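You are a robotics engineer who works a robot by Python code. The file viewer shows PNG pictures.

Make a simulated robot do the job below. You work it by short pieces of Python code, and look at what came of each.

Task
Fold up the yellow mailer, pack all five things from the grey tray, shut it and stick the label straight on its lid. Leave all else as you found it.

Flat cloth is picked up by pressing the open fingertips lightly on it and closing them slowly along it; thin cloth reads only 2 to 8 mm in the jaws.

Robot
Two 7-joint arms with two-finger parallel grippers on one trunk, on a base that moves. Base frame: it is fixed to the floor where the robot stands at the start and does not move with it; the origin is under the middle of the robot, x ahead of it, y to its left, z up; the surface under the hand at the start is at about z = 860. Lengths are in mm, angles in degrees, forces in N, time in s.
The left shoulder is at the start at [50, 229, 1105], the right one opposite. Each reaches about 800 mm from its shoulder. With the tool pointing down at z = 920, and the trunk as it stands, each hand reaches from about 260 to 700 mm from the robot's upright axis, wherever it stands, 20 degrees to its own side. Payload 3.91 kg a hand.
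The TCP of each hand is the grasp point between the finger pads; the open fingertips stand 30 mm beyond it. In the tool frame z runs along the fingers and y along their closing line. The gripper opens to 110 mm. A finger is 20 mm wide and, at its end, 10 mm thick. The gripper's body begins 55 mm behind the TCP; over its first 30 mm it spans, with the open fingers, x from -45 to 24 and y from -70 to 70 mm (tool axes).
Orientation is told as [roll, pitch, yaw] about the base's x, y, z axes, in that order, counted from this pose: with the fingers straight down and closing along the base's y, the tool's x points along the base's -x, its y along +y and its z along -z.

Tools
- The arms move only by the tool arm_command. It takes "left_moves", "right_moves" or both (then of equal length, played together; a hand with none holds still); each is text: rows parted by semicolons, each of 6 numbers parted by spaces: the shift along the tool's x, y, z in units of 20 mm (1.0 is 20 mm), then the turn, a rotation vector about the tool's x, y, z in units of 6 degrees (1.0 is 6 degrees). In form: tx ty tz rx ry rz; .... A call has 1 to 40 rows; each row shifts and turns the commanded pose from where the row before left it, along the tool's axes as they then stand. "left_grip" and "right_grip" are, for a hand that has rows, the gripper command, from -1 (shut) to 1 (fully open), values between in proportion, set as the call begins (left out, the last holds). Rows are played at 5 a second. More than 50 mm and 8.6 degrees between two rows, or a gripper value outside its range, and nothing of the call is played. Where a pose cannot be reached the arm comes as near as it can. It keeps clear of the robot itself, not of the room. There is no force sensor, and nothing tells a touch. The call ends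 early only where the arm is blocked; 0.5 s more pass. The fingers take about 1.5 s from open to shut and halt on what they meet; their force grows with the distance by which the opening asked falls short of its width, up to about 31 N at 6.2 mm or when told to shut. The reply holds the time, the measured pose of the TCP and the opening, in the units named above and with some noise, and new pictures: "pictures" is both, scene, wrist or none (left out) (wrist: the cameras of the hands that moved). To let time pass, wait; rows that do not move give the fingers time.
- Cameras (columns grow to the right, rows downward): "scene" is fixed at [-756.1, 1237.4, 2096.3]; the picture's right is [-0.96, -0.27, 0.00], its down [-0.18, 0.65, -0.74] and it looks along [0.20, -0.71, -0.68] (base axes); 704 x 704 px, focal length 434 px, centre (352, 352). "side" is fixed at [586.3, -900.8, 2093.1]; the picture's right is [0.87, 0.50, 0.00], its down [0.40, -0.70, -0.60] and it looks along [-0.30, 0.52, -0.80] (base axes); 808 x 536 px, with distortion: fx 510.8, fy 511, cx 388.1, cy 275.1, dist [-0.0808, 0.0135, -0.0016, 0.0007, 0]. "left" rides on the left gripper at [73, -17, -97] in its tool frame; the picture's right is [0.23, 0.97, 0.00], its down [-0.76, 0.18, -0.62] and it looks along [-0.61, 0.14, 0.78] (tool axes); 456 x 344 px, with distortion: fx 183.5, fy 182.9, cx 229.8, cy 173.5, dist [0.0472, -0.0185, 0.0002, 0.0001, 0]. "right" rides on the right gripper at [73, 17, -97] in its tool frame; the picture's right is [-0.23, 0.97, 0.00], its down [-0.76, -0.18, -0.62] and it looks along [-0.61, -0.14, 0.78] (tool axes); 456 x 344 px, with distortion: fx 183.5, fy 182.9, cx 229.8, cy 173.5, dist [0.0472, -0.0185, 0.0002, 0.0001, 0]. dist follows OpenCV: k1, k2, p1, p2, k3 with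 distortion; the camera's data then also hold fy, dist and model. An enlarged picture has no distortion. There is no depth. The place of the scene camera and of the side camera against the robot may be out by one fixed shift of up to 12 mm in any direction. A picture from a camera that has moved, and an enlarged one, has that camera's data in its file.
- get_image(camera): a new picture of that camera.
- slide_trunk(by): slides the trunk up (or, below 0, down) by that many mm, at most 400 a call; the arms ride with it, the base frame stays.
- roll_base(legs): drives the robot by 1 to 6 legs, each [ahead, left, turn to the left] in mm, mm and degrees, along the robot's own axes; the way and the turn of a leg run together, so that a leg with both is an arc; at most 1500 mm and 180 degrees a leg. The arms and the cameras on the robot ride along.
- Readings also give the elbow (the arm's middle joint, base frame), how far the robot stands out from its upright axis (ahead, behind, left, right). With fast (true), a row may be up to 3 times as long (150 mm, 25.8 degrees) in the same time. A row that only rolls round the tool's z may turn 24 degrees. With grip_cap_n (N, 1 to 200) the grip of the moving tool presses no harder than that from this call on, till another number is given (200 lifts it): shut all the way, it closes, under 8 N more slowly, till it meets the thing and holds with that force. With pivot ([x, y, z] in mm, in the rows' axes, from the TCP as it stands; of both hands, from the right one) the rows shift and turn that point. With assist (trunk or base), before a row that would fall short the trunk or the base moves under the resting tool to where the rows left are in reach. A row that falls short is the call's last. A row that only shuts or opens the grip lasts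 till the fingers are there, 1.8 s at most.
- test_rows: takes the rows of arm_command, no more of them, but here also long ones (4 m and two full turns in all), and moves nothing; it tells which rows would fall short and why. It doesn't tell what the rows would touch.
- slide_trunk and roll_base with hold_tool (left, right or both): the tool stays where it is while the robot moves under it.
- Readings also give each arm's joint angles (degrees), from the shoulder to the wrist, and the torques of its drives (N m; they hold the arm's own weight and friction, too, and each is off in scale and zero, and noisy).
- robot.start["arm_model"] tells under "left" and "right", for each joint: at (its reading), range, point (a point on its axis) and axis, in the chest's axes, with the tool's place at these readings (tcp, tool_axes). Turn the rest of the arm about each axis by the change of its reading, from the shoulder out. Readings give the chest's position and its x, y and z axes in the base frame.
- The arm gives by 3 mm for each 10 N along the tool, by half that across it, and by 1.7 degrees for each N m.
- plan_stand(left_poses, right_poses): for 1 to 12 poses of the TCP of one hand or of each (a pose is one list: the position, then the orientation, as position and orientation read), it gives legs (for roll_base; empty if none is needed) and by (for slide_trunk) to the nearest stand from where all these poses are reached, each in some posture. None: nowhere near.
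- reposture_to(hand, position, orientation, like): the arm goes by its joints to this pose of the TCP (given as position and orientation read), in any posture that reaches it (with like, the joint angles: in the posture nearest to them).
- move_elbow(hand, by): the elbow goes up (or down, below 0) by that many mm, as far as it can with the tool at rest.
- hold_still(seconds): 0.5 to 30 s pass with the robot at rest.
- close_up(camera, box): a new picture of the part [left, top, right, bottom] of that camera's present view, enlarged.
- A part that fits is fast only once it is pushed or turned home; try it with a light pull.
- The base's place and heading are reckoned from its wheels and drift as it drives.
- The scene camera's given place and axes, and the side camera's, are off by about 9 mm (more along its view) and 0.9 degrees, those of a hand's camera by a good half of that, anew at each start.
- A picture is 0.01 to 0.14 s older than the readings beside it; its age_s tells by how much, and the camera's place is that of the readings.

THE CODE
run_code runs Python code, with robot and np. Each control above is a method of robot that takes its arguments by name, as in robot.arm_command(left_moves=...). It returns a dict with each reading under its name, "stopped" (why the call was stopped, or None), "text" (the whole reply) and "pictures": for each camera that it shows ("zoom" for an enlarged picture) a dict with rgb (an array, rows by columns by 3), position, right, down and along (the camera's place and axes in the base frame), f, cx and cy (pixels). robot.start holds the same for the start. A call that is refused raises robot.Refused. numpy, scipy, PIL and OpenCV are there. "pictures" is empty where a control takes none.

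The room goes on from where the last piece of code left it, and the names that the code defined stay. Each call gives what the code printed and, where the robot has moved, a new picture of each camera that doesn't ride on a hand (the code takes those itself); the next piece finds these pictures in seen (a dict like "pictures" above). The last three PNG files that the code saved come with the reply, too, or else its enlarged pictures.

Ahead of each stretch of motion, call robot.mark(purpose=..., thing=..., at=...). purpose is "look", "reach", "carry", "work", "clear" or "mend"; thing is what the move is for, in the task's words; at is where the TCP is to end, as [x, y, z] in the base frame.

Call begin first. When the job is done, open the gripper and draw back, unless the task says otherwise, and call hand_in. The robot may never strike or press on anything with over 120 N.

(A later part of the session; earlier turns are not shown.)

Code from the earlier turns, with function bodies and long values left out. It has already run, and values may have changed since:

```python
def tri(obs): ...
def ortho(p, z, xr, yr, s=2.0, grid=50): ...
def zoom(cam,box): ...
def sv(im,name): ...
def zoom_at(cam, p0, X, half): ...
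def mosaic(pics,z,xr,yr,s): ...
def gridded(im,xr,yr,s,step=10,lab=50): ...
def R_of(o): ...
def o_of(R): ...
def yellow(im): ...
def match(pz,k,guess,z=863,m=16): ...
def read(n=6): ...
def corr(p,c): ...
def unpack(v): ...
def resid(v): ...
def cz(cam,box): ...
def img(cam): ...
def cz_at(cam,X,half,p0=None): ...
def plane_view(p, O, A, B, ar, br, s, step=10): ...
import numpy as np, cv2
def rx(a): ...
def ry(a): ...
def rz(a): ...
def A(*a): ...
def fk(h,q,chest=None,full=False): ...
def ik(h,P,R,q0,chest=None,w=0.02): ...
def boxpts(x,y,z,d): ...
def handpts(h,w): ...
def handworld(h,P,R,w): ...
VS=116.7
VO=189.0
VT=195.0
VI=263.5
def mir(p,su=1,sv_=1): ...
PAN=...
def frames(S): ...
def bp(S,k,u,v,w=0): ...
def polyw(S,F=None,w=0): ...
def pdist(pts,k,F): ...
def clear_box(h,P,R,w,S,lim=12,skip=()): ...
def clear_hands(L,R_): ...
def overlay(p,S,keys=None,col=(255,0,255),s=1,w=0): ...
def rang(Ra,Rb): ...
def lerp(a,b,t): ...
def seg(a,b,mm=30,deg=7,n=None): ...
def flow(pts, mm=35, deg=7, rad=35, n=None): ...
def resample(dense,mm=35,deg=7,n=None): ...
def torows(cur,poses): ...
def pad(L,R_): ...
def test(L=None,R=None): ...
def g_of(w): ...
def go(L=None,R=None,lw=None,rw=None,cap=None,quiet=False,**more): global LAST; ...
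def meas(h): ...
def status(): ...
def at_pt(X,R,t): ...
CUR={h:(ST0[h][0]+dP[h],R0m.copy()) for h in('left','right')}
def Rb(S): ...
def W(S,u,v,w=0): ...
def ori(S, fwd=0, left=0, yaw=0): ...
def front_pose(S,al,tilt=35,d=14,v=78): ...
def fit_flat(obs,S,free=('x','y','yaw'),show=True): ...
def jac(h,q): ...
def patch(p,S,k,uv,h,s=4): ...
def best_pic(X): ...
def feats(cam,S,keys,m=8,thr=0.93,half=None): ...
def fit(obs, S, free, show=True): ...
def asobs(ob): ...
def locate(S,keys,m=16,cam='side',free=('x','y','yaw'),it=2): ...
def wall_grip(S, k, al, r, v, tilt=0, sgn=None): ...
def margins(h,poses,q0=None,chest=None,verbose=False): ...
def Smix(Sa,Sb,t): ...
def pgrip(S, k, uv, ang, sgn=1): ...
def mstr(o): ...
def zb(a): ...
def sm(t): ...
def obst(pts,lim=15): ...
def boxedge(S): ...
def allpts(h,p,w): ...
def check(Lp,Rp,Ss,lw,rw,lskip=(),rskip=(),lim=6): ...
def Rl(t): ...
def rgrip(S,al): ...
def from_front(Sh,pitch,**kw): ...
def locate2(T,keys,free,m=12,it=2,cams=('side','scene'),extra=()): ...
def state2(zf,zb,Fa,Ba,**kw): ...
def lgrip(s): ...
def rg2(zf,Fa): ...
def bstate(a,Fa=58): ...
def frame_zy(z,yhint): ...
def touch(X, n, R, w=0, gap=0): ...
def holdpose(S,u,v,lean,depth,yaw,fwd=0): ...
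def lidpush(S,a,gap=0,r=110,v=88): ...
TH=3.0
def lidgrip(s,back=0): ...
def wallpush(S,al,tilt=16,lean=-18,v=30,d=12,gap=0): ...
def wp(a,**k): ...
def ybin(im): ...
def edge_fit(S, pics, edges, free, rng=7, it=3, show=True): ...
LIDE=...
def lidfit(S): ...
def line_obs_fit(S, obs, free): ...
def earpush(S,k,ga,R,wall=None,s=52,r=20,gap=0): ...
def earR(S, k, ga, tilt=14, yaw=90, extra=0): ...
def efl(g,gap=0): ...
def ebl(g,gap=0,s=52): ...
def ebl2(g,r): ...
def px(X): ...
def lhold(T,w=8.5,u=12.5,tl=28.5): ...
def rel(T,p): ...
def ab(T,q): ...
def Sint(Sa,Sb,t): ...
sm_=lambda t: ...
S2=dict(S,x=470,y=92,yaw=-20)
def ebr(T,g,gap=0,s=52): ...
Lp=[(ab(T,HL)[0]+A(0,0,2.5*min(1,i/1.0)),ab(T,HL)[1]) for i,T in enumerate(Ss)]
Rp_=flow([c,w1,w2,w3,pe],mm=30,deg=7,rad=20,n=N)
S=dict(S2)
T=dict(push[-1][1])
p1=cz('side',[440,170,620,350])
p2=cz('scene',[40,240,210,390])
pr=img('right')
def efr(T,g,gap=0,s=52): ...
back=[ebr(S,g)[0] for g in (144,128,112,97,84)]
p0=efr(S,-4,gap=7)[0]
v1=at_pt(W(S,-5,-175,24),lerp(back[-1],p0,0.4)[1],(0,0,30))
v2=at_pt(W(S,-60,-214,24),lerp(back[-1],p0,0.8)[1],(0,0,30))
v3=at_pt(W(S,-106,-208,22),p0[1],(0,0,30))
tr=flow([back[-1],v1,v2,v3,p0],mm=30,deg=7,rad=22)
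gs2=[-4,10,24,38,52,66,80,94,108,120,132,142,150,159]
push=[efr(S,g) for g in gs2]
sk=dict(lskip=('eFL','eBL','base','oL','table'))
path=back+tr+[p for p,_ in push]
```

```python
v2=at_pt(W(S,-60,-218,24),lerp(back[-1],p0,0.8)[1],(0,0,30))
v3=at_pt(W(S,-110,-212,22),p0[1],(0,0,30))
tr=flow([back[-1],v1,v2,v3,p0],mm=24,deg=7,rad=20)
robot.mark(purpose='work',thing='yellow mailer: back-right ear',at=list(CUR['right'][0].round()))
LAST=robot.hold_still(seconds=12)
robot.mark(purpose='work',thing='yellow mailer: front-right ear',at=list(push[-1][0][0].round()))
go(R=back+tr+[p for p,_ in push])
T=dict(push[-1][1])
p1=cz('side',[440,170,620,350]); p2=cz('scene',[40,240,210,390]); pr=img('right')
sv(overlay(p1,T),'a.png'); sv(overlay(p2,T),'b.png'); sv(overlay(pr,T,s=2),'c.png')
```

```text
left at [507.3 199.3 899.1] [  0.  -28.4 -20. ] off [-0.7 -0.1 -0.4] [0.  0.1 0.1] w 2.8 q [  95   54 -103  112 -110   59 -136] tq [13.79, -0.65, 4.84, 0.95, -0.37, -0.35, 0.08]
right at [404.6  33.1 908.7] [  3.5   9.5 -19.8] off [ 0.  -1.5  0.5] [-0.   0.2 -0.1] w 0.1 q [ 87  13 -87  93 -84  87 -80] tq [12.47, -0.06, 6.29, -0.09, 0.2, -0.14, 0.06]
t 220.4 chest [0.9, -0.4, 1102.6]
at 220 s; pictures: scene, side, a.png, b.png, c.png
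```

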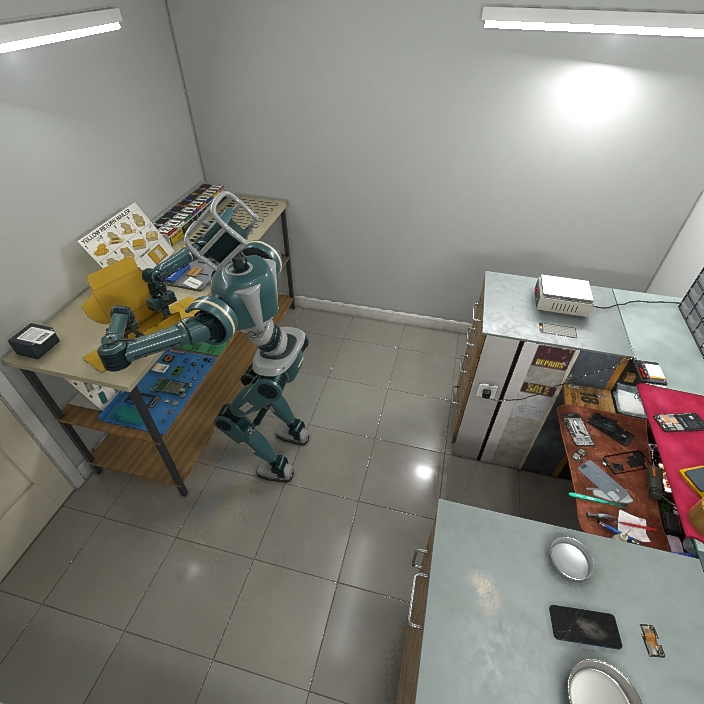

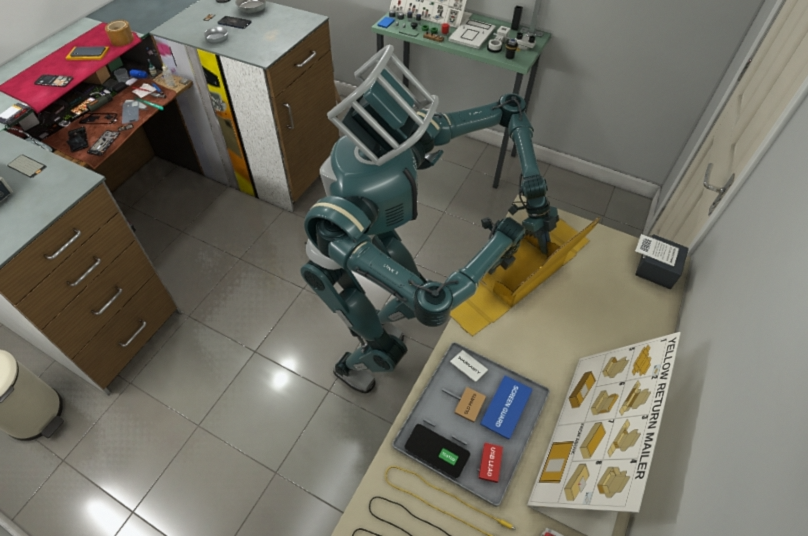

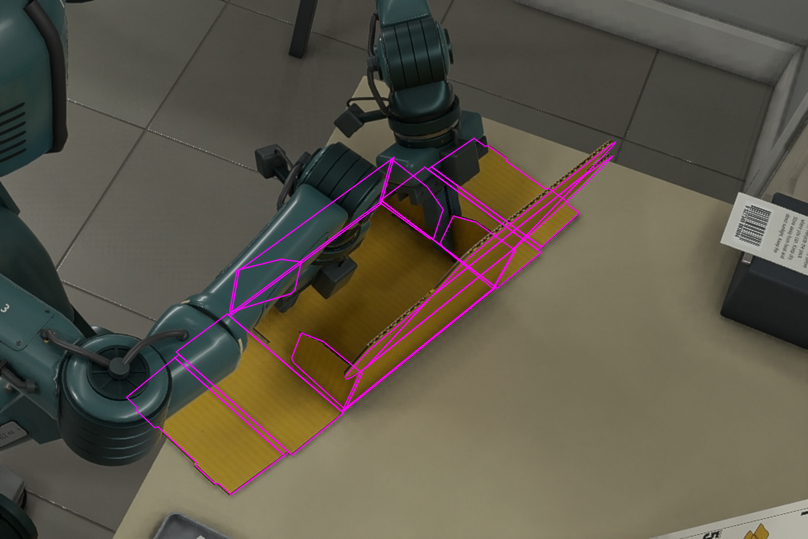

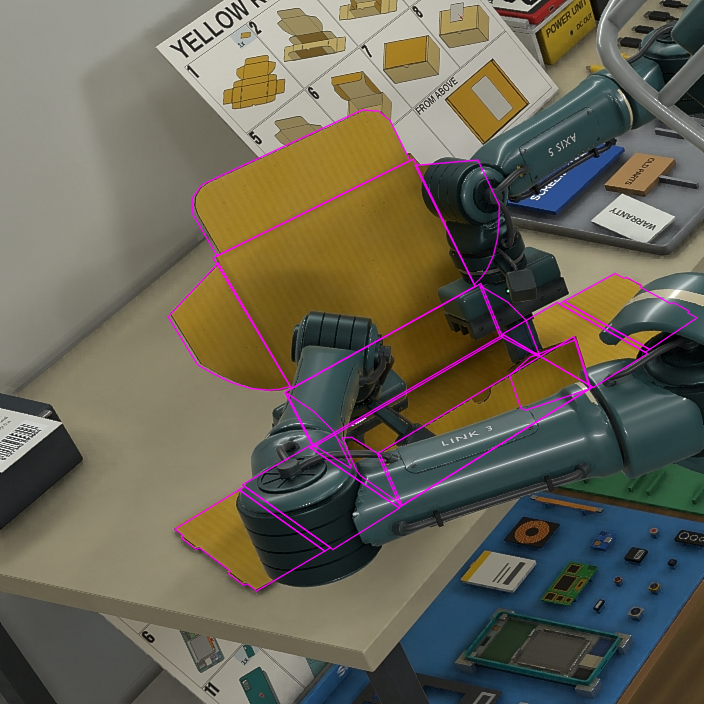

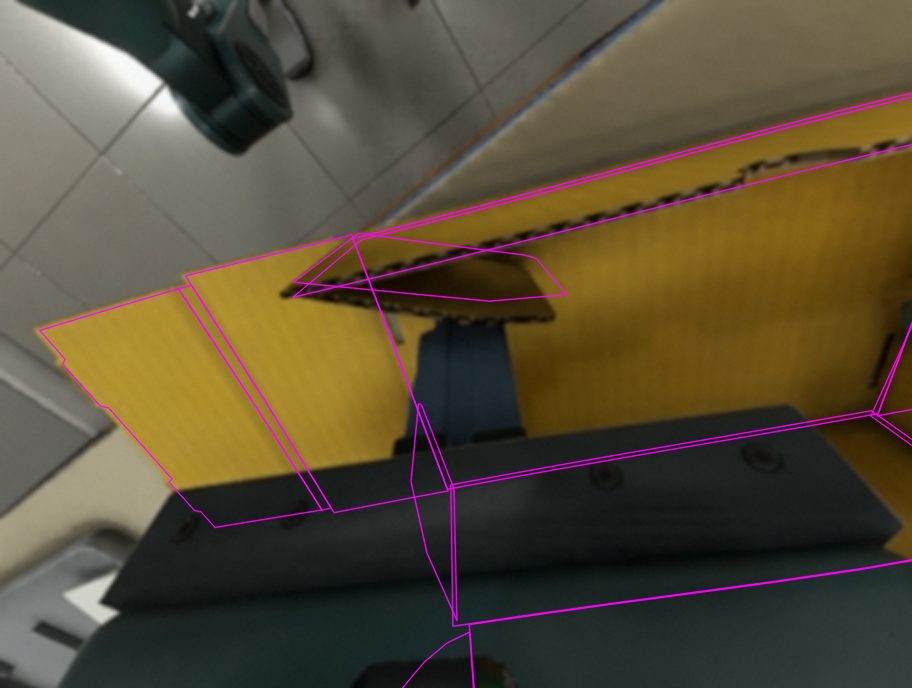

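```python
S['eFR']=90
def side(T,sd,al,be):
    n='L' if sd>0 else 'R'; T=dict(T); T['o'+n]=al; T['s'+n]=be/2; T['i'+n]=be/2; return T
def fork(T,sd,al,be,tau,u,rc,o,gap=0):
    T=side(T,sd,al,be); k='iL' if sd>0 else 'iR'; Rk,tk=frames(T)[k]; R=ori(T,0,-sd*tau,0)
    X=Rk@A(u,sd*(VT+rc),-TH)+tk; n=-Rk[:,2]
    P=X-R@A(0,-sd*(o/2+5),30)
    f=handpts('right',o)['f+' if sd<0 else 'f-']@R.T+P; l=(f-tk)@Rk
    m=(np.abs(l[:,1])<=VI+3)&(np.abs(l[:,1])>=VT); d=(-(l[m,2]+TH)).min()
    return (P+n*(gap-d),R),T
def sect(items,sd,h,name='a.png',sc=2.6):
    im=np.full((720,1000,3),255,np.uint8); cols=[(200,0,0),(0,140,0),(0,0,220),(180,120,0),(150,0,150),(0,140,160)]
    for i,(p,T,o) in enumerate(items):
        px=lambda X:(lambda l:(int(330+(sd*l[1]-VS)*sc),int(520-l[2]*sc)))((X-W(T,0,0))@Rb(T))
        c=cols[i%6]; F=frames(T); n='L' if sd>0 else 'R'
        for k,a,b in (('base',0,VS),('o'+n,VS,VO),('s'+n,VO,VT),('i'+n,VT,VI+3)):
            cv2.polylines(im,[np.array([px(F[k][0]@A(0,sd*v,w)+F[k][1]) for v,w in ((a,0),(b,0),(b,-TH),(a,-TH))])],True,c,1)
        for s in (-1,1):
            cv2.polylines(im,[np.array([px(p[0]+p[1]@A(0,s*(o/2+a),b)) for a,b in ((0,30),(10,30),(10,0),(14,0),(14,-55),(0,-55))])],True,c,1)
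    sv(im,name)
O=52
keys=[(0,0,60,-48,52),(8,0,60,-48,52),(17,0,59,-48,52),(27,0,57,-48,52),(38,0,55,-45,52),(49,0,53,-40,51),(60,0,51,-34,50),(70,0,49,-28,49),(80,0,47,-22,48),(89,0,45,-16,47),
      (90,15,41,-11,45),(90,30,36,-8,44),(90,45,31,-6,42),(90,60,26,-5,41),(90,75,20,-5,40),(90,90,14,-5,40),(90,103,8,-5,42),(90,115,3,-5,46),(90,126,0,-5,50)]
roll=[fork(S,-1,*k,O) for k in keys]
for (p,T),k in zip(roll,keys):
    l=(np.array([p[0]+p[1]@A(0,y,30) for y in (O/2,-O/2)])-W(S,0,0))@Rb(S); print(k,'inner pad tip',(-l[0,1]-VS).round(1),l[0,2].round(1),'outer',(-l[1,1]-VS).round(1),l[1,2].round(1))
sect([(*roll[i],O) for i in (0,4,9,12,15,18)],-1,'right')
check(None,[p for p,_ in roll],[T for _,T in roll],3,O,rskip=('iR',),lim=6,**sk)
print(mstr(margins('right',[p for p,_ in roll])))
```

```text
(0, 0, 60, -48, 52) inner pad tip 132.8 -24.2 outer 158.8 -69.2
(8, 0, 60, -48, 52) inner pad tip 133.6 -2.1 outer 159.6 -47.2
(17, 0, 59, -48, 52) inner pad tip 130.5 21.6 outer 157.2 -23.0
(27, 0, 57, -48, 52) inner pad tip 122.7 45.8 outer 151.0 2.2
(38, 0, 55, -45, 52) inner pad tip 109.5 69.5 outer 139.4 26.9
(49, 0, 53, -40, 51) inner pad tip 92.7 87.9 outer 124.0 46.4
(60, 0, 51, -34, 50) inner pad tip 72.6 102.6 outer 105.4 62.2
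(70, 0, 49, -28, 49) inner pad tip 52.3 112.3 outer 86.5 73.1
(80, 0, 47, -22, 48) inner pad tip 30.8 118.3 outer 66.2 80.2
(89, 0, 45, -16, 47) inner pad tip 10.8 120.2 outer 47.6 83.4
(90, 15, 41, -11, 45) inner pad tip -4.5 118.0 outer 34.7 83.9
(90, 30, 36, -8, 44) inner pad tip -16.4 113.5 outer 25.6 83.0
(90, 45, 31, -6, 42) inner pad tip -25.8 105.4 outer 18.8 78.6
(90, 60, 26, -5, 41) inner pad tip -33.1 95.9 outer 13.6 73.1
(90, 75, 20, -5, 40) inner pad tip -37.1 86.1 outer 11.8 68.3
(90, 90, 14, -5, 40) inner pad tip -39.4 76.5 outer 11.1 64.0
(90, 103, 8, -5, 42) inner pad tip -41.4 67.6 outer 10.1 60.4
(90, 115, 3, -5, 46) inner pad tip -43.4 57.8 outer 8.5 55.1
(90, 126, 0, -5, 50) inner pad tip -43.4 47.7 outer 8.6 47.7
0/j4:14 0/j4:11 0/j4:8 0/j4:5 0/j4:4 0/j4:5 0/j4:6 0/j4:9 0/j4:12 0/j4:16 0/j4:19 0/j4:23 0/j4:27 0/j4:31 0/j4:35 0/j6:32 0/j6:28 0/j6:24 0/j6:23 | [ 93.  15. -89.  94. -87.  92. -81.]
at 220 s; pictures: a.png
```

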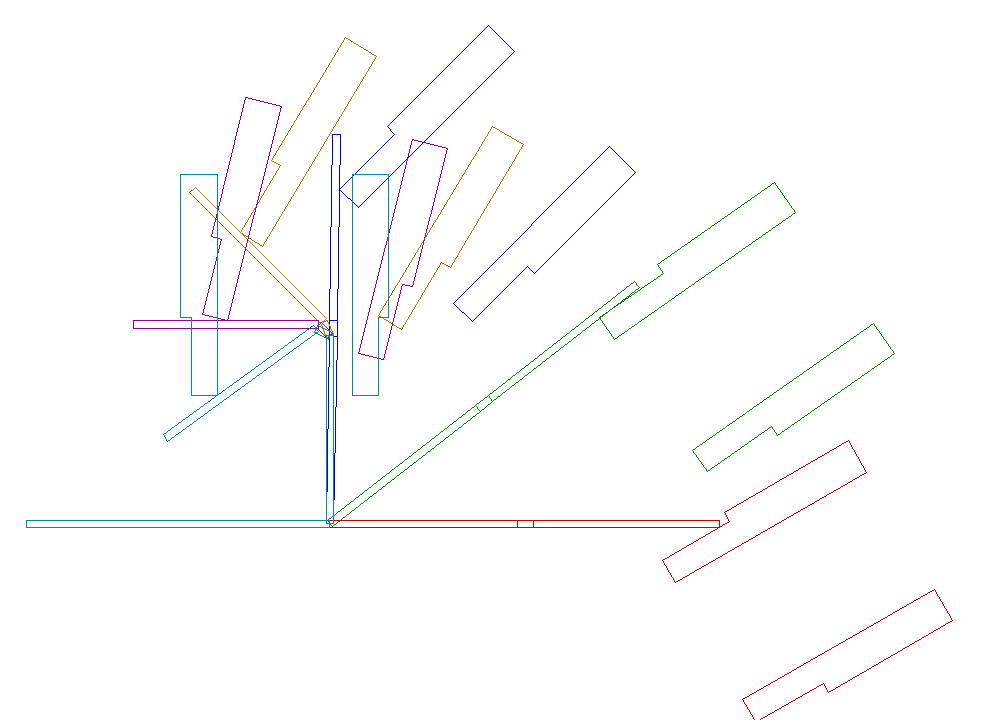

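```python
def fork(T,sd,al,be,tau,u,rc,o,gap=0,fwd=0):
    T=side(T,sd,al,be); k='iL' if sd>0 else 'iR'; Rk,tk=frames(T)[k]; R=ori(T,fwd,-sd*tau,0)
    X=Rk@A(u,sd*(VT+rc),-TH)+tk; n=-Rk[:,2]
    P=X-R@A(0,-sd*(o/2+5),30)
    f=handpts('right',o)['f+' if sd<0 else 'f-']@R.T+P; l=(f-tk)@Rk
    m=(np.abs(l[:,1])<=VI+3)&(np.abs(l[:,1])>=VT); d=(-(l[m,2]+TH)).min()
    return (P+n*(gap-d),R),T
keys=[(0,0,58,-46,55,0),(8,0,58,-45,55,-2),(17,0,57,-41,55,-5),(27,0,55,-34,54,-8),(38,0,54,-27,53,-9),(49,0,52,-21,52,-8),(60,0,50,-16,50,-6),(70,0,48,-12,49,-4),(80,0,46,-9,48,-2),(89,0,44,-7,47,0),
      (90,15,40,-5,45,0),(90,30,36,-5,44,0),(90,45,31,-5,42,0),(90,60,26,-5,41,0),(90,75,20,-5,40,0),(90,90,14,-5,40,0),(90,103,8,-5,42,0),(90,115,3,-5,46,0),(90,127,0,-5,51,0)]
roll=[fork(S,-1,*k[:5],O,fwd=k[5]) for k in keys]
check(None,[p for p,_ in roll],[T for _,T in roll],3,O,rskip=('iR',),lim=6,**sk)
back=[efr(S,g)[0] for g in (146,130,114,99,85)]
f0=fork(S,-1,0,0,58,-46,55,O,gap=7)[0]
def tipat(T,u,v,w,R,y=0): return at_pt(W(T,u,v,w),R,(0,y,30))
a1=tipat(S,-36,-185,50,ori(S,-4,14,0))
a2=tipat(S,-50,-285,26,ori(S,-4,46,0),y=O/2+5)
a3=(f0[0]+Rb(S)@A(-2,-36,2),f0[1])
tr1=seg(back[-1],a1,mm=30,deg=7); tr2=flow([a1,a2,a3,f0],mm=28,deg=7.5,rad=18)
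check(None,tr1,S,3,0,lim=9,**sk); print('tr2'); check(None,tr2,S,3,O,lim=12,**sk)
path=back+tr1+tr2+[p for p,_ in roll]
print(len(path),mstr(margins('right',path)))
r=test(R=path[:40])
```

```text
tr2
2 [('r', [('f-', 'iR', 11.2)], [])]
8 [('r', [('f+', 'iR', 4.2)], [])]
36 0/j6:29 0/j6:31 0/j6:32 0/j6:32 0/j6:32 0/j4:29 0/j4:25 0/j4:22 0/j4:17 0/j4:12 0/j4:9 0/j4:7 0/j4:7 0/j4:8 0/j4:11 0/j7:3 0/j4:14 0/j4:13 0/j4:12 0/j4:13 0/j4:14 0/j4:15 0/j4:15 0/j4:15 0/j4:15 0/j4:16 0/j4:18 0/j4:21 0/j4:24 0/j4:27 0/j4:31 0/j4:35 0/j4:39 0/j6:37 0/j6:33 0/j6:32 | [ 102.   14. -100.   94.  -79.   83.  -82.]
every row is in reach
at 220 s; pictures: scene, side
```

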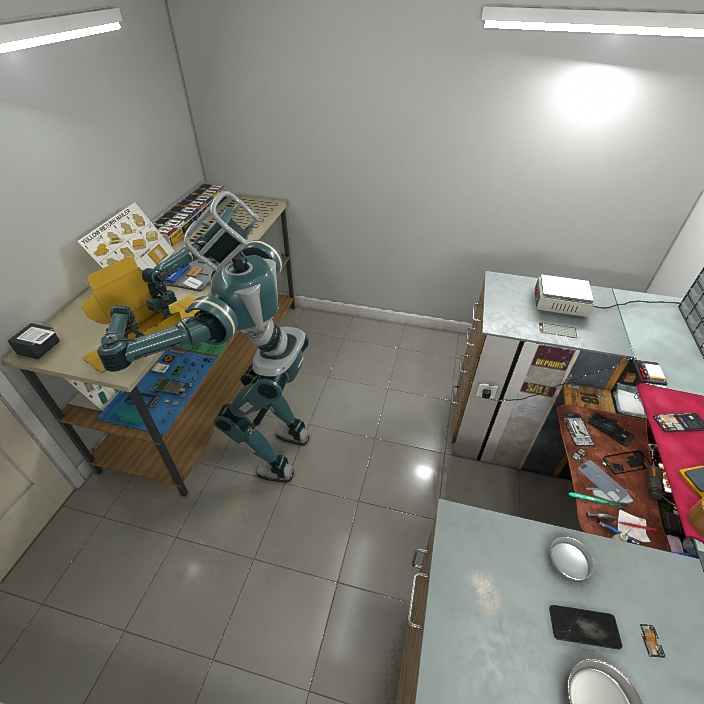

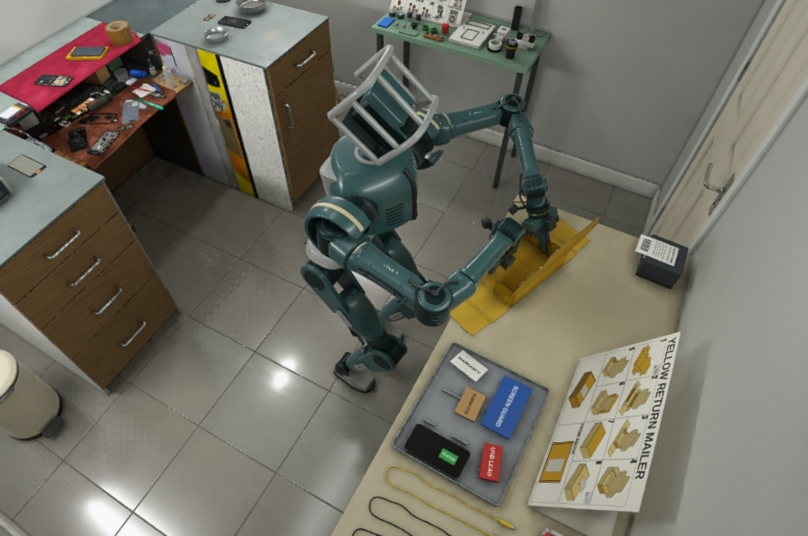

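```python
robot.mark(purpose='work',thing='yellow mailer: front-right ear',at=list(CUR['right'][0].round()))
LAST=robot.hold_still(seconds=12)
robot.mark(purpose='reach',thing='yellow mailer: right side flap',at=list(f0[0].round()))
go(R=back+tr1[:1],quiet=True)
go(R=tr1[1:]+tr2,rw=O)
p1=cz('side',[410,190,590,370]); p2=cz('scene',[40,240,210,390]); pr=img('right')
sv(overlay(p1,S),'a.png'); sv(overlay(p2,S),'b.png'); sv(overlay(pr,S,s=2),'c.png')
```

```text
left at [507.4 199.2 899.2] [  0.  -28.4 -20. ] off [-0.6 -0.2 -0.3] [0.  0.1 0.1] w 2.8 q [  95   54 -103  112 -111   59 -136] tq [13.32, -0.58, 4.75, 0.75, -0.4, -0.45, -0.01]
right at [ 326.3 -168.6  825.6] [ 58.2   0.2 -19.9] off [-0.6 -2.1  0.1] [0.3 0.1 0.1] w 52.2 q [  54   80  -94  129  -63   14 -155] tq [5.58, 4.88, 4.37, 2.69, 0.13, -0.22, 0.05]
t 236.7 chest [1.0, 0.3, 1103.0]
at 237 s; pictures: scene, side, a.png, b.png, c.png
```

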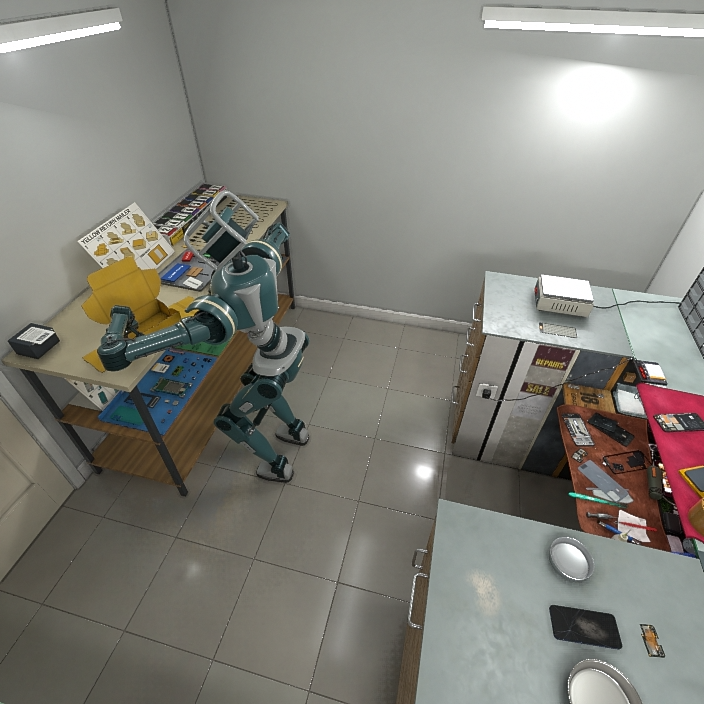

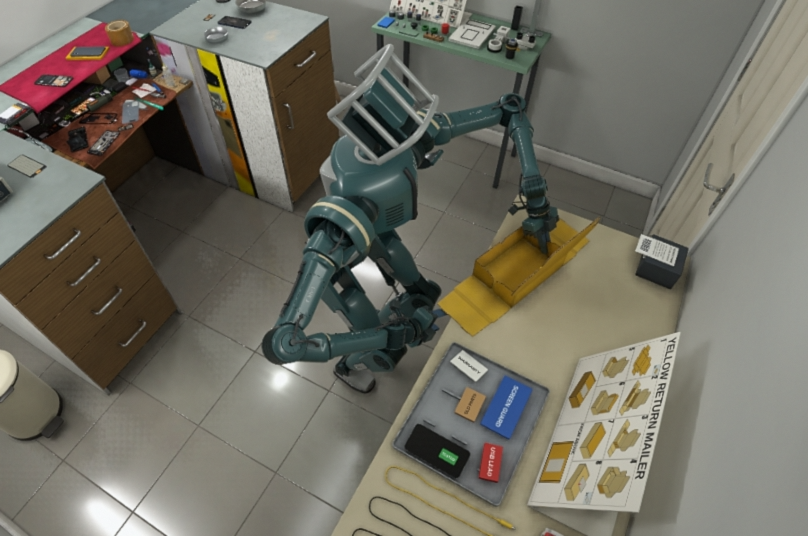

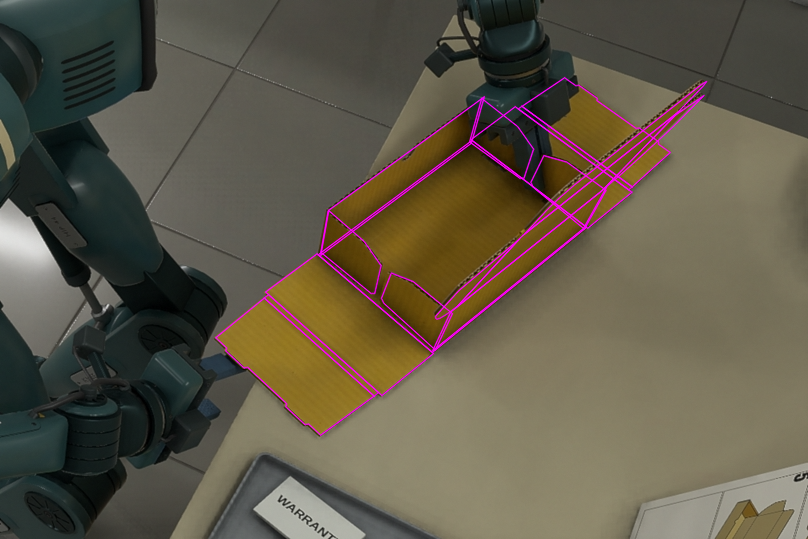

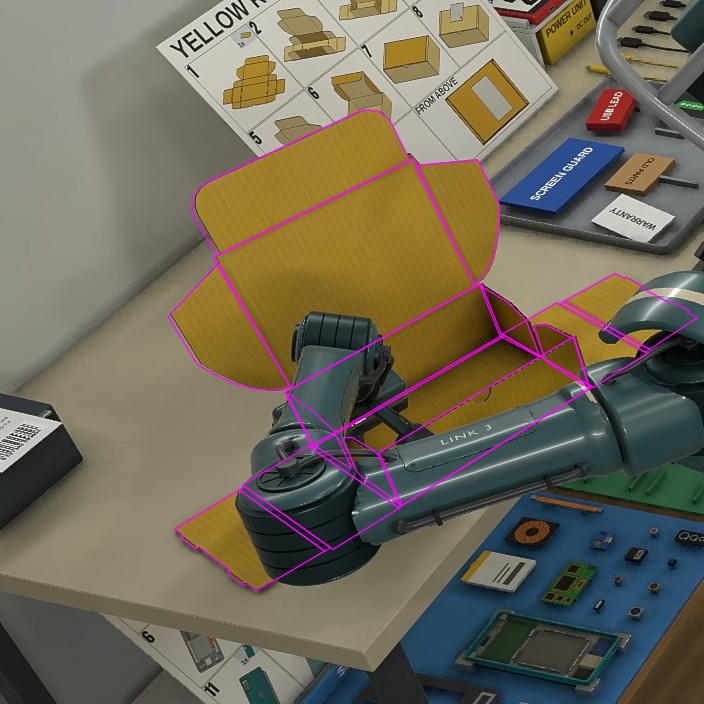

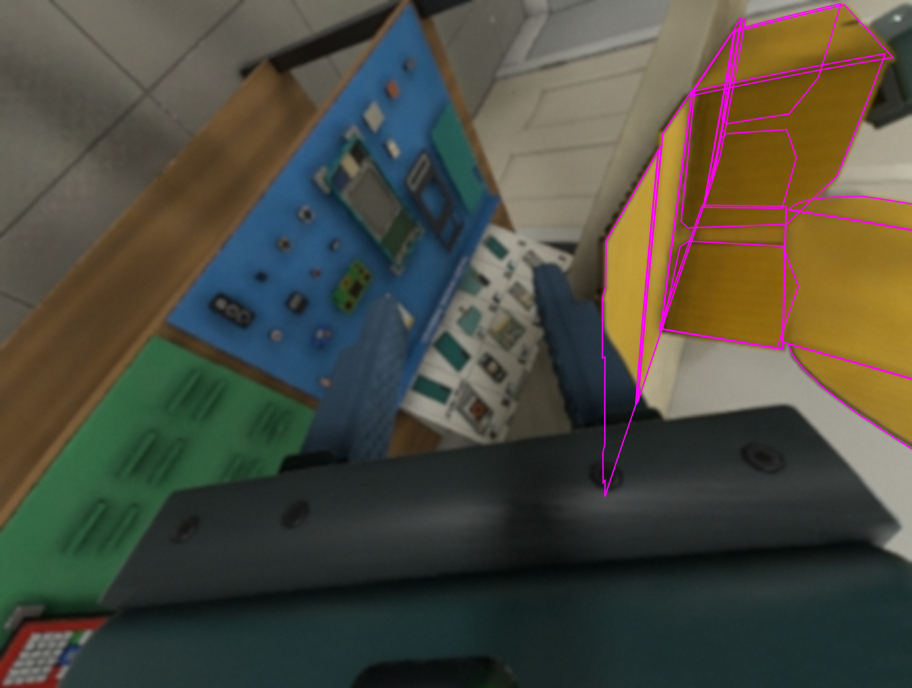

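```python
robot.mark(purpose='work',thing='yellow mailer: raise the right side wall',at=list(roll[9][0][0].round()))
go(R=[p for p,_ in roll[:6]])
T=roll[5][1]
p1=cz('side',[410,190,590,370]); p2=cz('scene',[40,240,210,390]); pr=img('right')
sv(overlay(p1,T),'a.png'); sv(overlay(p2,T),'b.png'); sv(overlay(pr,T,s=2),'c.png')
```

```text
left at [507.8 199.3 899.3] [  0.  -28.4 -19.5] off [-0.2 -0.1 -0.2] [0.  0.1 0.6] w 3.5 q [  95   54 -103  112 -111   59 -135] tq [13.03, -1.14, 4.56, 2.59, -0.11, -0.29, -0.12]
right at [ 367.7 -138.9  949.7] [ 52.3   5.1 -13.7] off [-1.1 -2.   1.3] [ 0.1  0.2 -0. ] w 51.7 q [  80   74  -87  129  -65   41 -124] tq [6.99, 1.28, 5.84, 0.62, 0.4, -0.95, 0.03]
t 238.5 chest [0.9, 0.2, 1102.5]
at 239 s; pictures: scene, side, a.png, b.png, c.png
```

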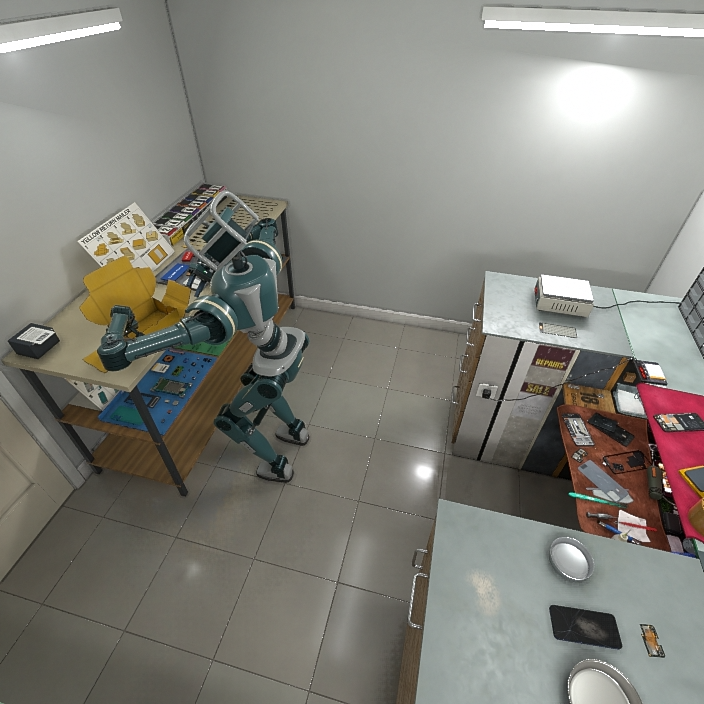

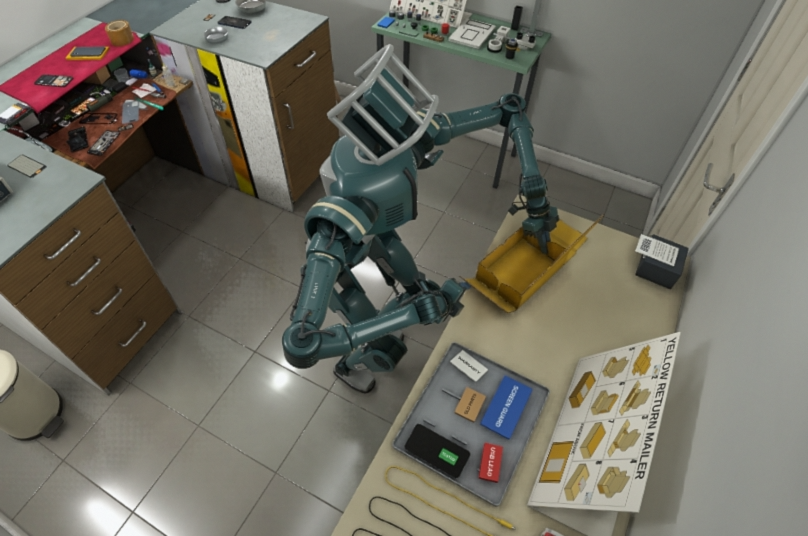

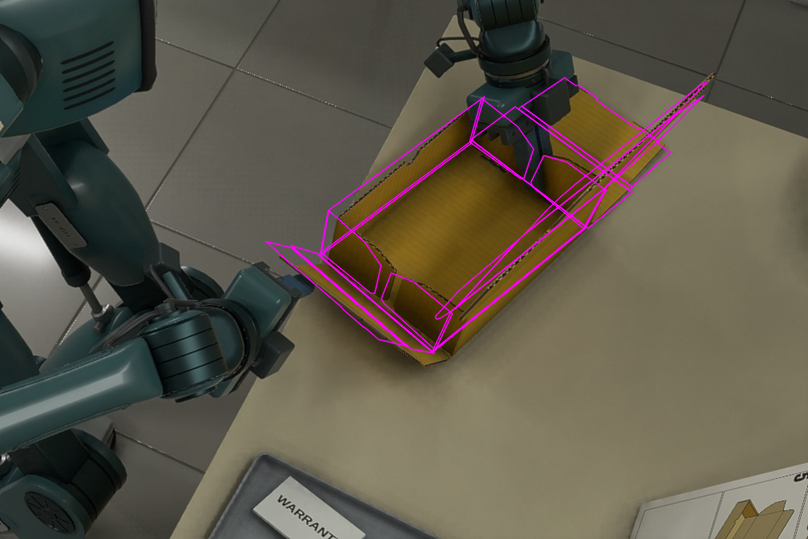

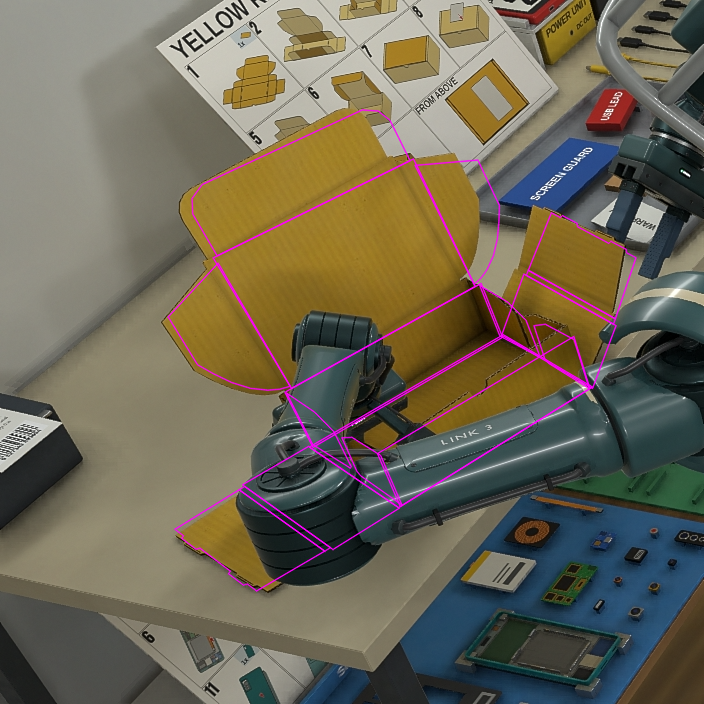

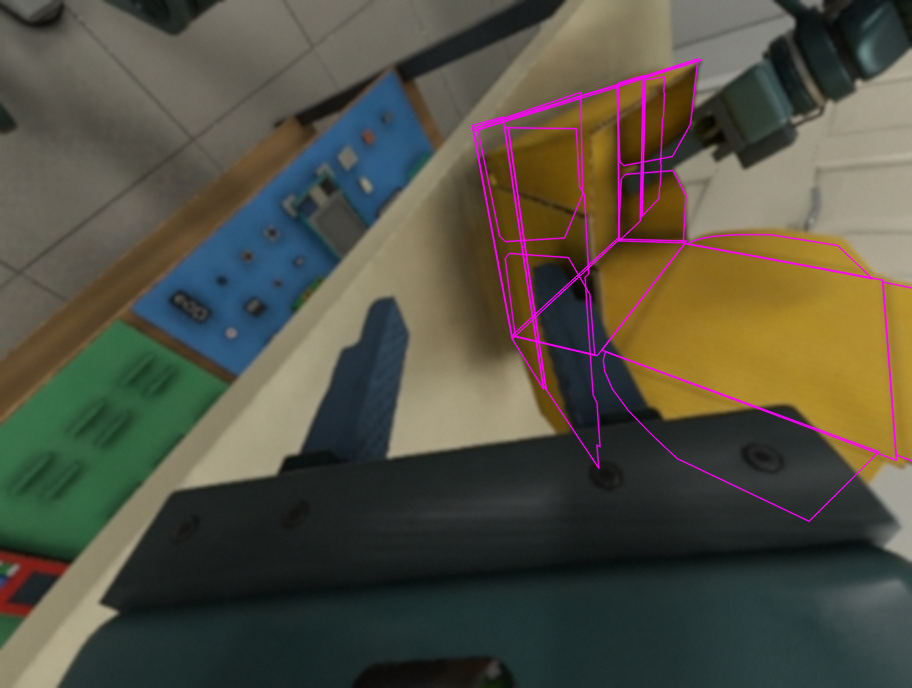

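```python
for k in ('iR','oR','iL','oL','F'): print(k,PAN[k][3])
pa=cz('side',[440,200,600,330]); pb=cz('scene',[70,258,200,388])
EDG=[e for e in LIDE if e[0] not in ('eBL','eBR')]+[('iR',0,1),('iR',10,11),('iR',5,6),('oR',2,3),('oR',0,1),('iL',5,6),('iL',10,11),('oL',2,3)]
T=dict(roll[5][1],yaw=-16.5,x=476,y=94,roll=-2,z=866)
for rng in (14,8,5): T=edge_fit(T,[pa,pb],EDG,('x','y','z','yaw','roll','oR','iR','B'),rng=rng,it=2)
sv(overlay(pa,T),'a.png'); sv(overlay(pb,T),'b.png'); sv(overlay(pr,T,s=2),'c.png')
```

```text
iR [(-73.2, -195.0), (-70.2, -263.5), (-55, -263.5), (-53, -266.5), (-28, -266.5), (-26, -263.5), (26, -263.5), (28, -266.5), (53, -266.5), (55, -263.5), (70.2, -263.5), (73.2, -195.0)]
oR [(-77.5, -116.7), (-77.5, -189.0), (77.5, -189.0), (77.5, -116.7)]
iL [(-73.2, 195.0), (-70.2, 263.5), (-55, 263.5), (-53, 266.5), (-28, 266.5), (-26, 263.5), (26, 263.5), (28, 266.5), (53, 266.5), (55, 263.5), (70.2, 263.5), (73.2, 195.0)]
oL [(-77.5, 116.7), (-77.5, 189.0), (77.5, 189.0), (77.5, 116.7)]
F [(-76.0, -114.2), (-76.0, 114.2), (-147.0, 114.2), (-147.0, -114.2)]
{'x': 479.0, 'y': 89.7, 'z': 866.3, 'yaw': -15.9, 'roll': -0.9, 'oR': 38.3, 'iR': 16.0, 'B': 88.0} n 108 rms 1.57
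{'x': 478.9, 'y': 89.8, 'z': 866.2, 'yaw': -15.9, 'roll': -0.9, 'oR': 38.7, 'iR': 15.3, 'B': 88.0} n 110 rms 1.58
{'x': 478.7, 'y': 89.7, 'z': 866.3, 'yaw': -15.9, 'roll': -0.8, 'oR': 38.9, 'iR': 15.7, 'B': 88.0} n 112 rms 0.98
at 239 s; pictures: a.png, b.png, c.png
```

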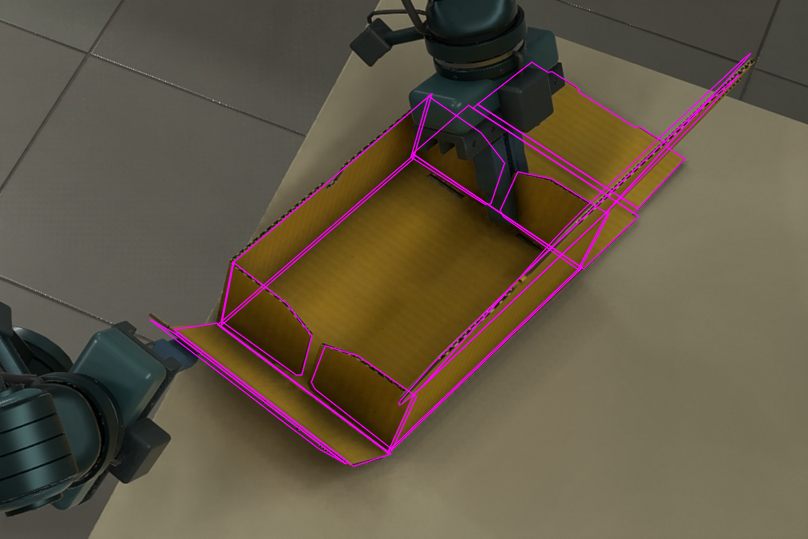

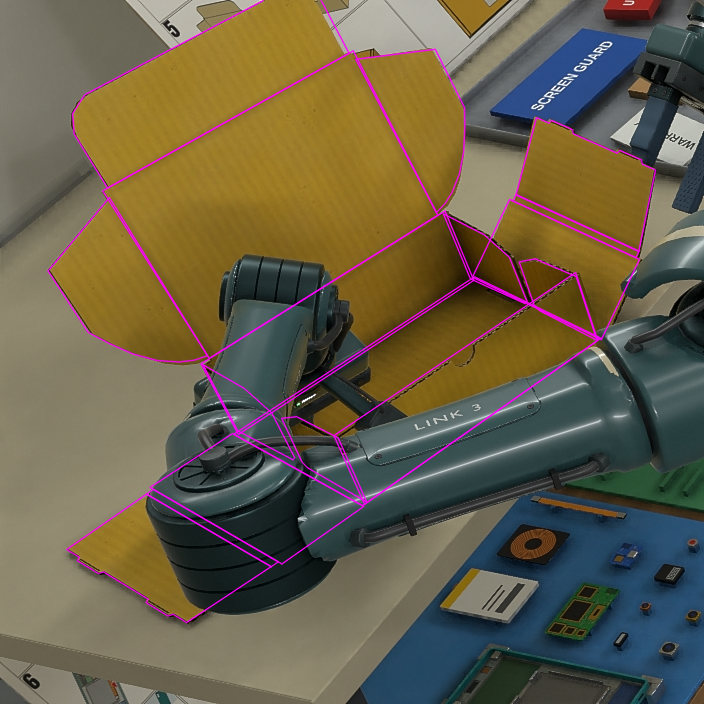

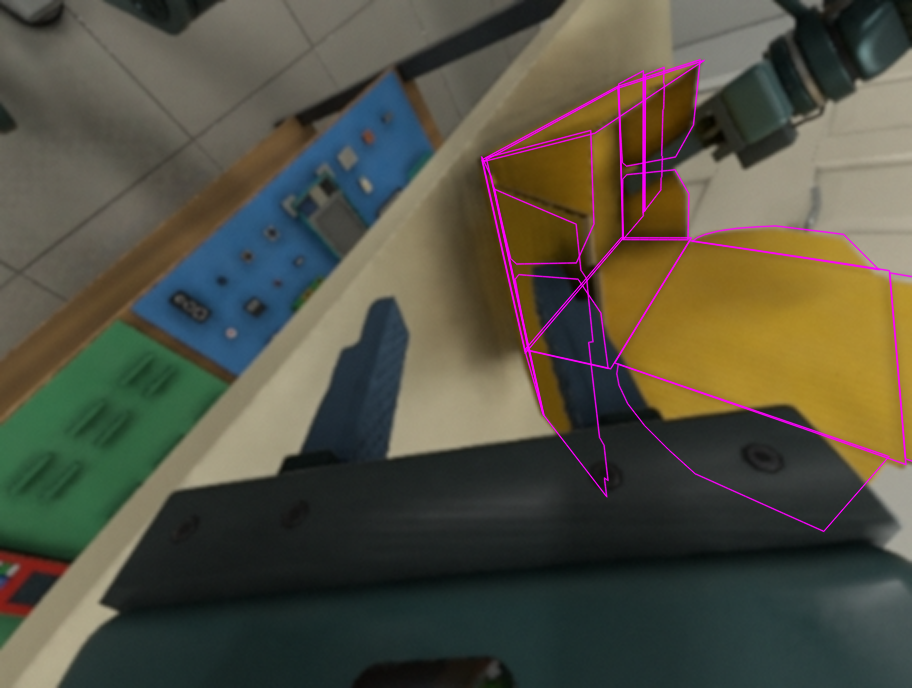

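```python
piv=W(S,0,114,0); dyaw=3.8
c_new=piv+rz(dyaw)@(W(S,0,0)-piv)
S=dict(S,x=c_new[0]+0.5,y=c_new[1],yaw=S['yaw']+dyaw,B=87.5)
Lnew=(piv+rz(dyaw)@(CUR['left'][0]-piv),rz(dyaw)@CUR['left'][1])
P,R=meas('right'); tip=P+R@A(0,O/2+5,30); Rk,tk=frames(T)['iR']; print('tip on flap',((tip-tk)@Rk).round(1), 'in box',((tip-W(S,0,0))@Rb(S)).round(1))
O=48; U=-38
keys=[(57,0,50,U,50,-8),(67,0,48,U,49,-7),(77,0,46,U,48,-5),(87,0,44,U,47,-3),
      (90,12,41,U,46,-2),(90,27,36,U,46,-1),(90,42,31,U,45,0),(90,57,26,U,45,0),(90,72,20,U,45,0),(90,86,14,U,45,0),(90,98,8,U,46,0),(90,109,3,U,48,0),(90,119,0,U,51,0)]
roll=[fork(S,-1,*k[:5],O,fwd=k[5]) for k in keys]
for (p,T_),k in zip(roll,keys):
    l=(np.array([p[0]+p[1]@A(0,y,30) for y in (O/2,-O/2)])-W(S,0,0))@Rb(S); print(k,'inner pad tip',(-l[0,1]-VS).round(1),l[0,2].round(1),'outer',(-l[1,1]-VS).round(1),l[1,2].round(1))
Lp=seg(CUR['left'],Lnew,n=3)
check(Lp,[p for p,_ in roll],[T_ for _,T_ in roll],3,O,rskip=('iR',),lim=6,**sk)
print(mstr(margins('right',[p for p,_ in roll])), np.linalg.norm(roll[0][0][0]-CUR['right'][0]), rang(roll[0][0][1],CUR['right'][1]))
r=test(L=Lp,R=[p for p,_ in roll])
```

```text
tip on flap [ -45.  -244.9   -4.3] in box [ -43.2 -207.5   93.8]
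(57, 0, 50, -38, 50, -8) inner pad tip 78.7 98.6 outer 109.6 61.9
(67, 0, 48, -38, 49, -7) inner pad tip 59.1 109.4 outer 91.2 73.7
(77, 0, 46, -38, 48, -5) inner pad tip 37.9 116.6 outer 71.2 82.1
(87, 0, 44, -38, 47, -3) inner pad tip 15.8 119.9 outer 50.3 86.5
(90, 12, 41, -38, 46, -2) inner pad tip -1.7 119.5 outer 34.5 88.0
(90, 27, 36, -38, 46, -1) inner pad tip -14.7 116.5 outer 24.1 88.3
(90, 42, 31, -38, 45, 0) inner pad tip -25.8 109.2 outer 15.4 84.5
(90, 57, 26, -38, 45, 0) inner pad tip -35.0 100.2 outer 8.2 79.1
(90, 72, 20, -38, 45, 0) inner pad tip -41.1 89.4 outer 4.0 73.0
(90, 86, 14, -38, 45, 0) inner pad tip -44.0 79.5 outer 2.6 67.9
(90, 98, 8, -38, 46, 0) inner pad tip -45.5 70.5 outer 2.0 63.8
(90, 109, 3, -38, 48, 0) inner pad tip -46.4 61.6 outer 1.6 59.1
(90, 119, 0, -38, 51, 0) inner pad tip -46.7 52.6 outer 1.3 52.6
8 [('r', [('f-', 'oR', 3.3), ('f-', 'sR', 3.1)], [])]
9 [('r', [('f-', 'oR', 1.1), ('f-', 'sR', 2.6), ('f-', 'eFR', 4.2)], [])]
10 [('r', [('f-', 'oR', 0.5), ('f-', 'sR', 2.2), ('f-', 'eFR', 3.0)], [])]
11 [('r', [('f-', 'oR', 0.1), ('f-', 'sR', 1.4), ('f-', 'eFR', 2.6)], [])]
12 [('r', [('f-', 'oR', -0.2), ('f-', 'sR', 0.7), ('f-', 'eFR', 2.3)], [])]
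0/j4:19 0/j4:19 0/j4:18 0/j4:19 0/j4:21 0/j4:23 0/j4:26 0/j4:29 0/j4:33 0/j4:37 0/j6:38 0/j6:35 0/j6:33 | [ 104.   13. -100.   96.  -78.   82.  -83.] 20.798106507376467 4.294148737222146
every row is in reach
at 239 s; pictures: scene, side
```

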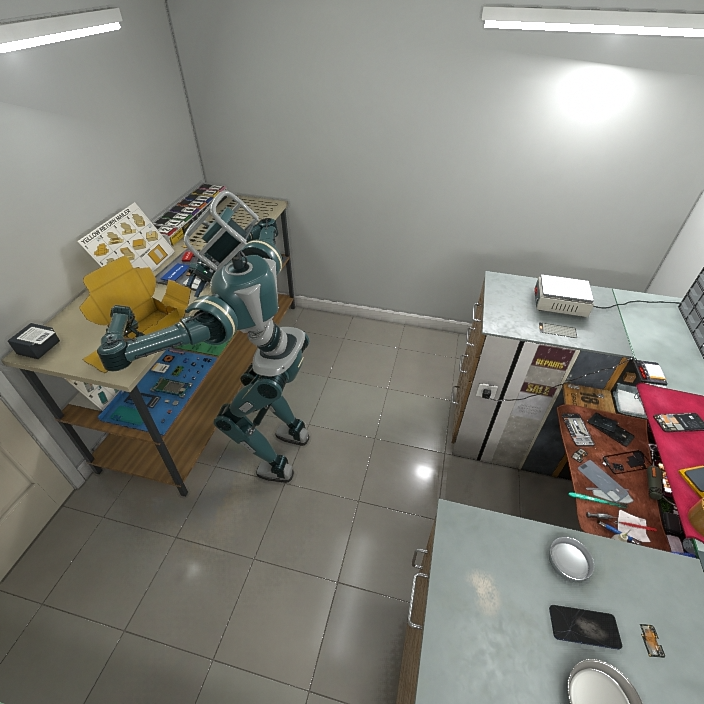

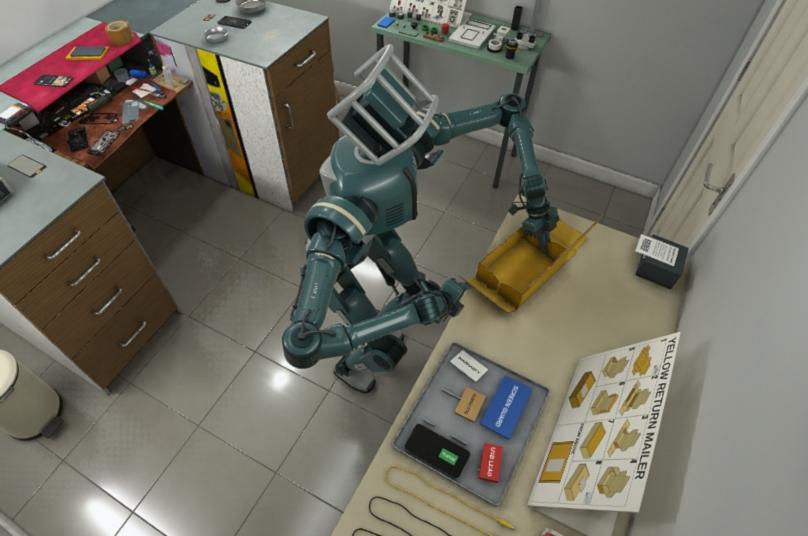

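```python
O=62; U=-40
keys=[(57,0,50,U,50,-8),(67,0,48,U,49,-7),(77,0,46,U,48,-5),(87,0,45,U,47,-3),
      (90,12,44,U,46,-2),(90,27,42,U,46,-1),(90,42,41,U,45,0),(90,57,39,U,45,0),(90,72,36,U,45,0),(90,86,32,U,45,0)]
roll=[fork(S,-1,*k[:5],O,fwd=k[5]) for k in keys]
for (p,T_),k in zip(roll,keys):
    l=(np.array([p[0]+p[1]@A(0,y,30) for y in (O/2,-O/2)])-W(S,0,0))@Rb(S); print(k,'inner pad tip',(-l[0,1]-VS).round(1),l[0,2].round(1),'outer',(-l[1,1]-VS).round(1),l[1,2].round(1))
check(Lp,[p for p,_ in roll],[T_ for _,T_ in roll],3,O,rskip=('iR',),lim=5,**sk)
robot.mark(purpose='work',thing='yellow mailer: raise the right side wall and turn its inner half over',at=list(roll[-1][0][0].round()))
go(L=Lp,R=[p for p,_ in roll],rw=O)
T=roll[-1][1]
pa=cz('side',[440,200,600,330]); pb=cz('scene',[70,258,200,388]); pr=img('right')
sv(overlay(pa,T),'a.png'); sv(overlay(pb,T),'b.png'); sv(overlay(pr,T,s=2),'c.png')
```

```text
(57, 0, 50, -40, 50, -8) inner pad tip 78.7 98.6 outer 118.6 51.1
(67, 0, 48, -40, 49, -7) inner pad tip 59.1 109.4 outer 100.6 63.3
(77, 0, 46, -40, 48, -5) inner pad tip 37.9 116.6 outer 81.0 72.0
(87, 0, 45, -40, 47, -3) inner pad tip 15.7 119.8 outer 59.5 76.0
(90, 12, 44, -40, 46, -2) inner pad tip -2.1 119.2 outer 42.5 76.2
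(90, 27, 42, -40, 46, -1) inner pad tip -15.5 115.8 outer 30.6 74.4
(90, 42, 41, -40, 45, 0) inner pad tip -26.9 108.0 outer 19.9 67.3
(90, 57, 39, -40, 45, 0) inner pad tip -35.6 99.1 outer 12.6 60.1
(90, 72, 36, -40, 45, 0) inner pad tip -41.3 89.5 outer 8.8 53.1
(90, 86, 32, -40, 45, 0) inner pad tip -44.5 79.5 outer 8.1 46.7
left at [507.6 199.5 899.2] [ -0.2 -28.6 -15.8] off [-0.3  0.1 -0.3] [-0.2 -0.   0.4] w 2.9 q [  96   53 -104  112 -112   60 -130] tq [13.85, -1.7, 4.86, 2.19, -0.05, -0.48, 0.01]
right at [406.3 -10.6 951.9] [ 32.   -0.1 -16. ] off [-1.1 -1.5  1.3] [-0.  -0.1  0.2] w 62.2 q [ 96  37 -94 118 -90  55 -82] tq [10.88, -0.15, 5.21, -1.55, -0.14, -0.17, 0.11]
t 240.9 chest [-0.2, 0.1, 1103.6]
at 241 s; pictures: scene, side, a.png, b.png, c.png
```

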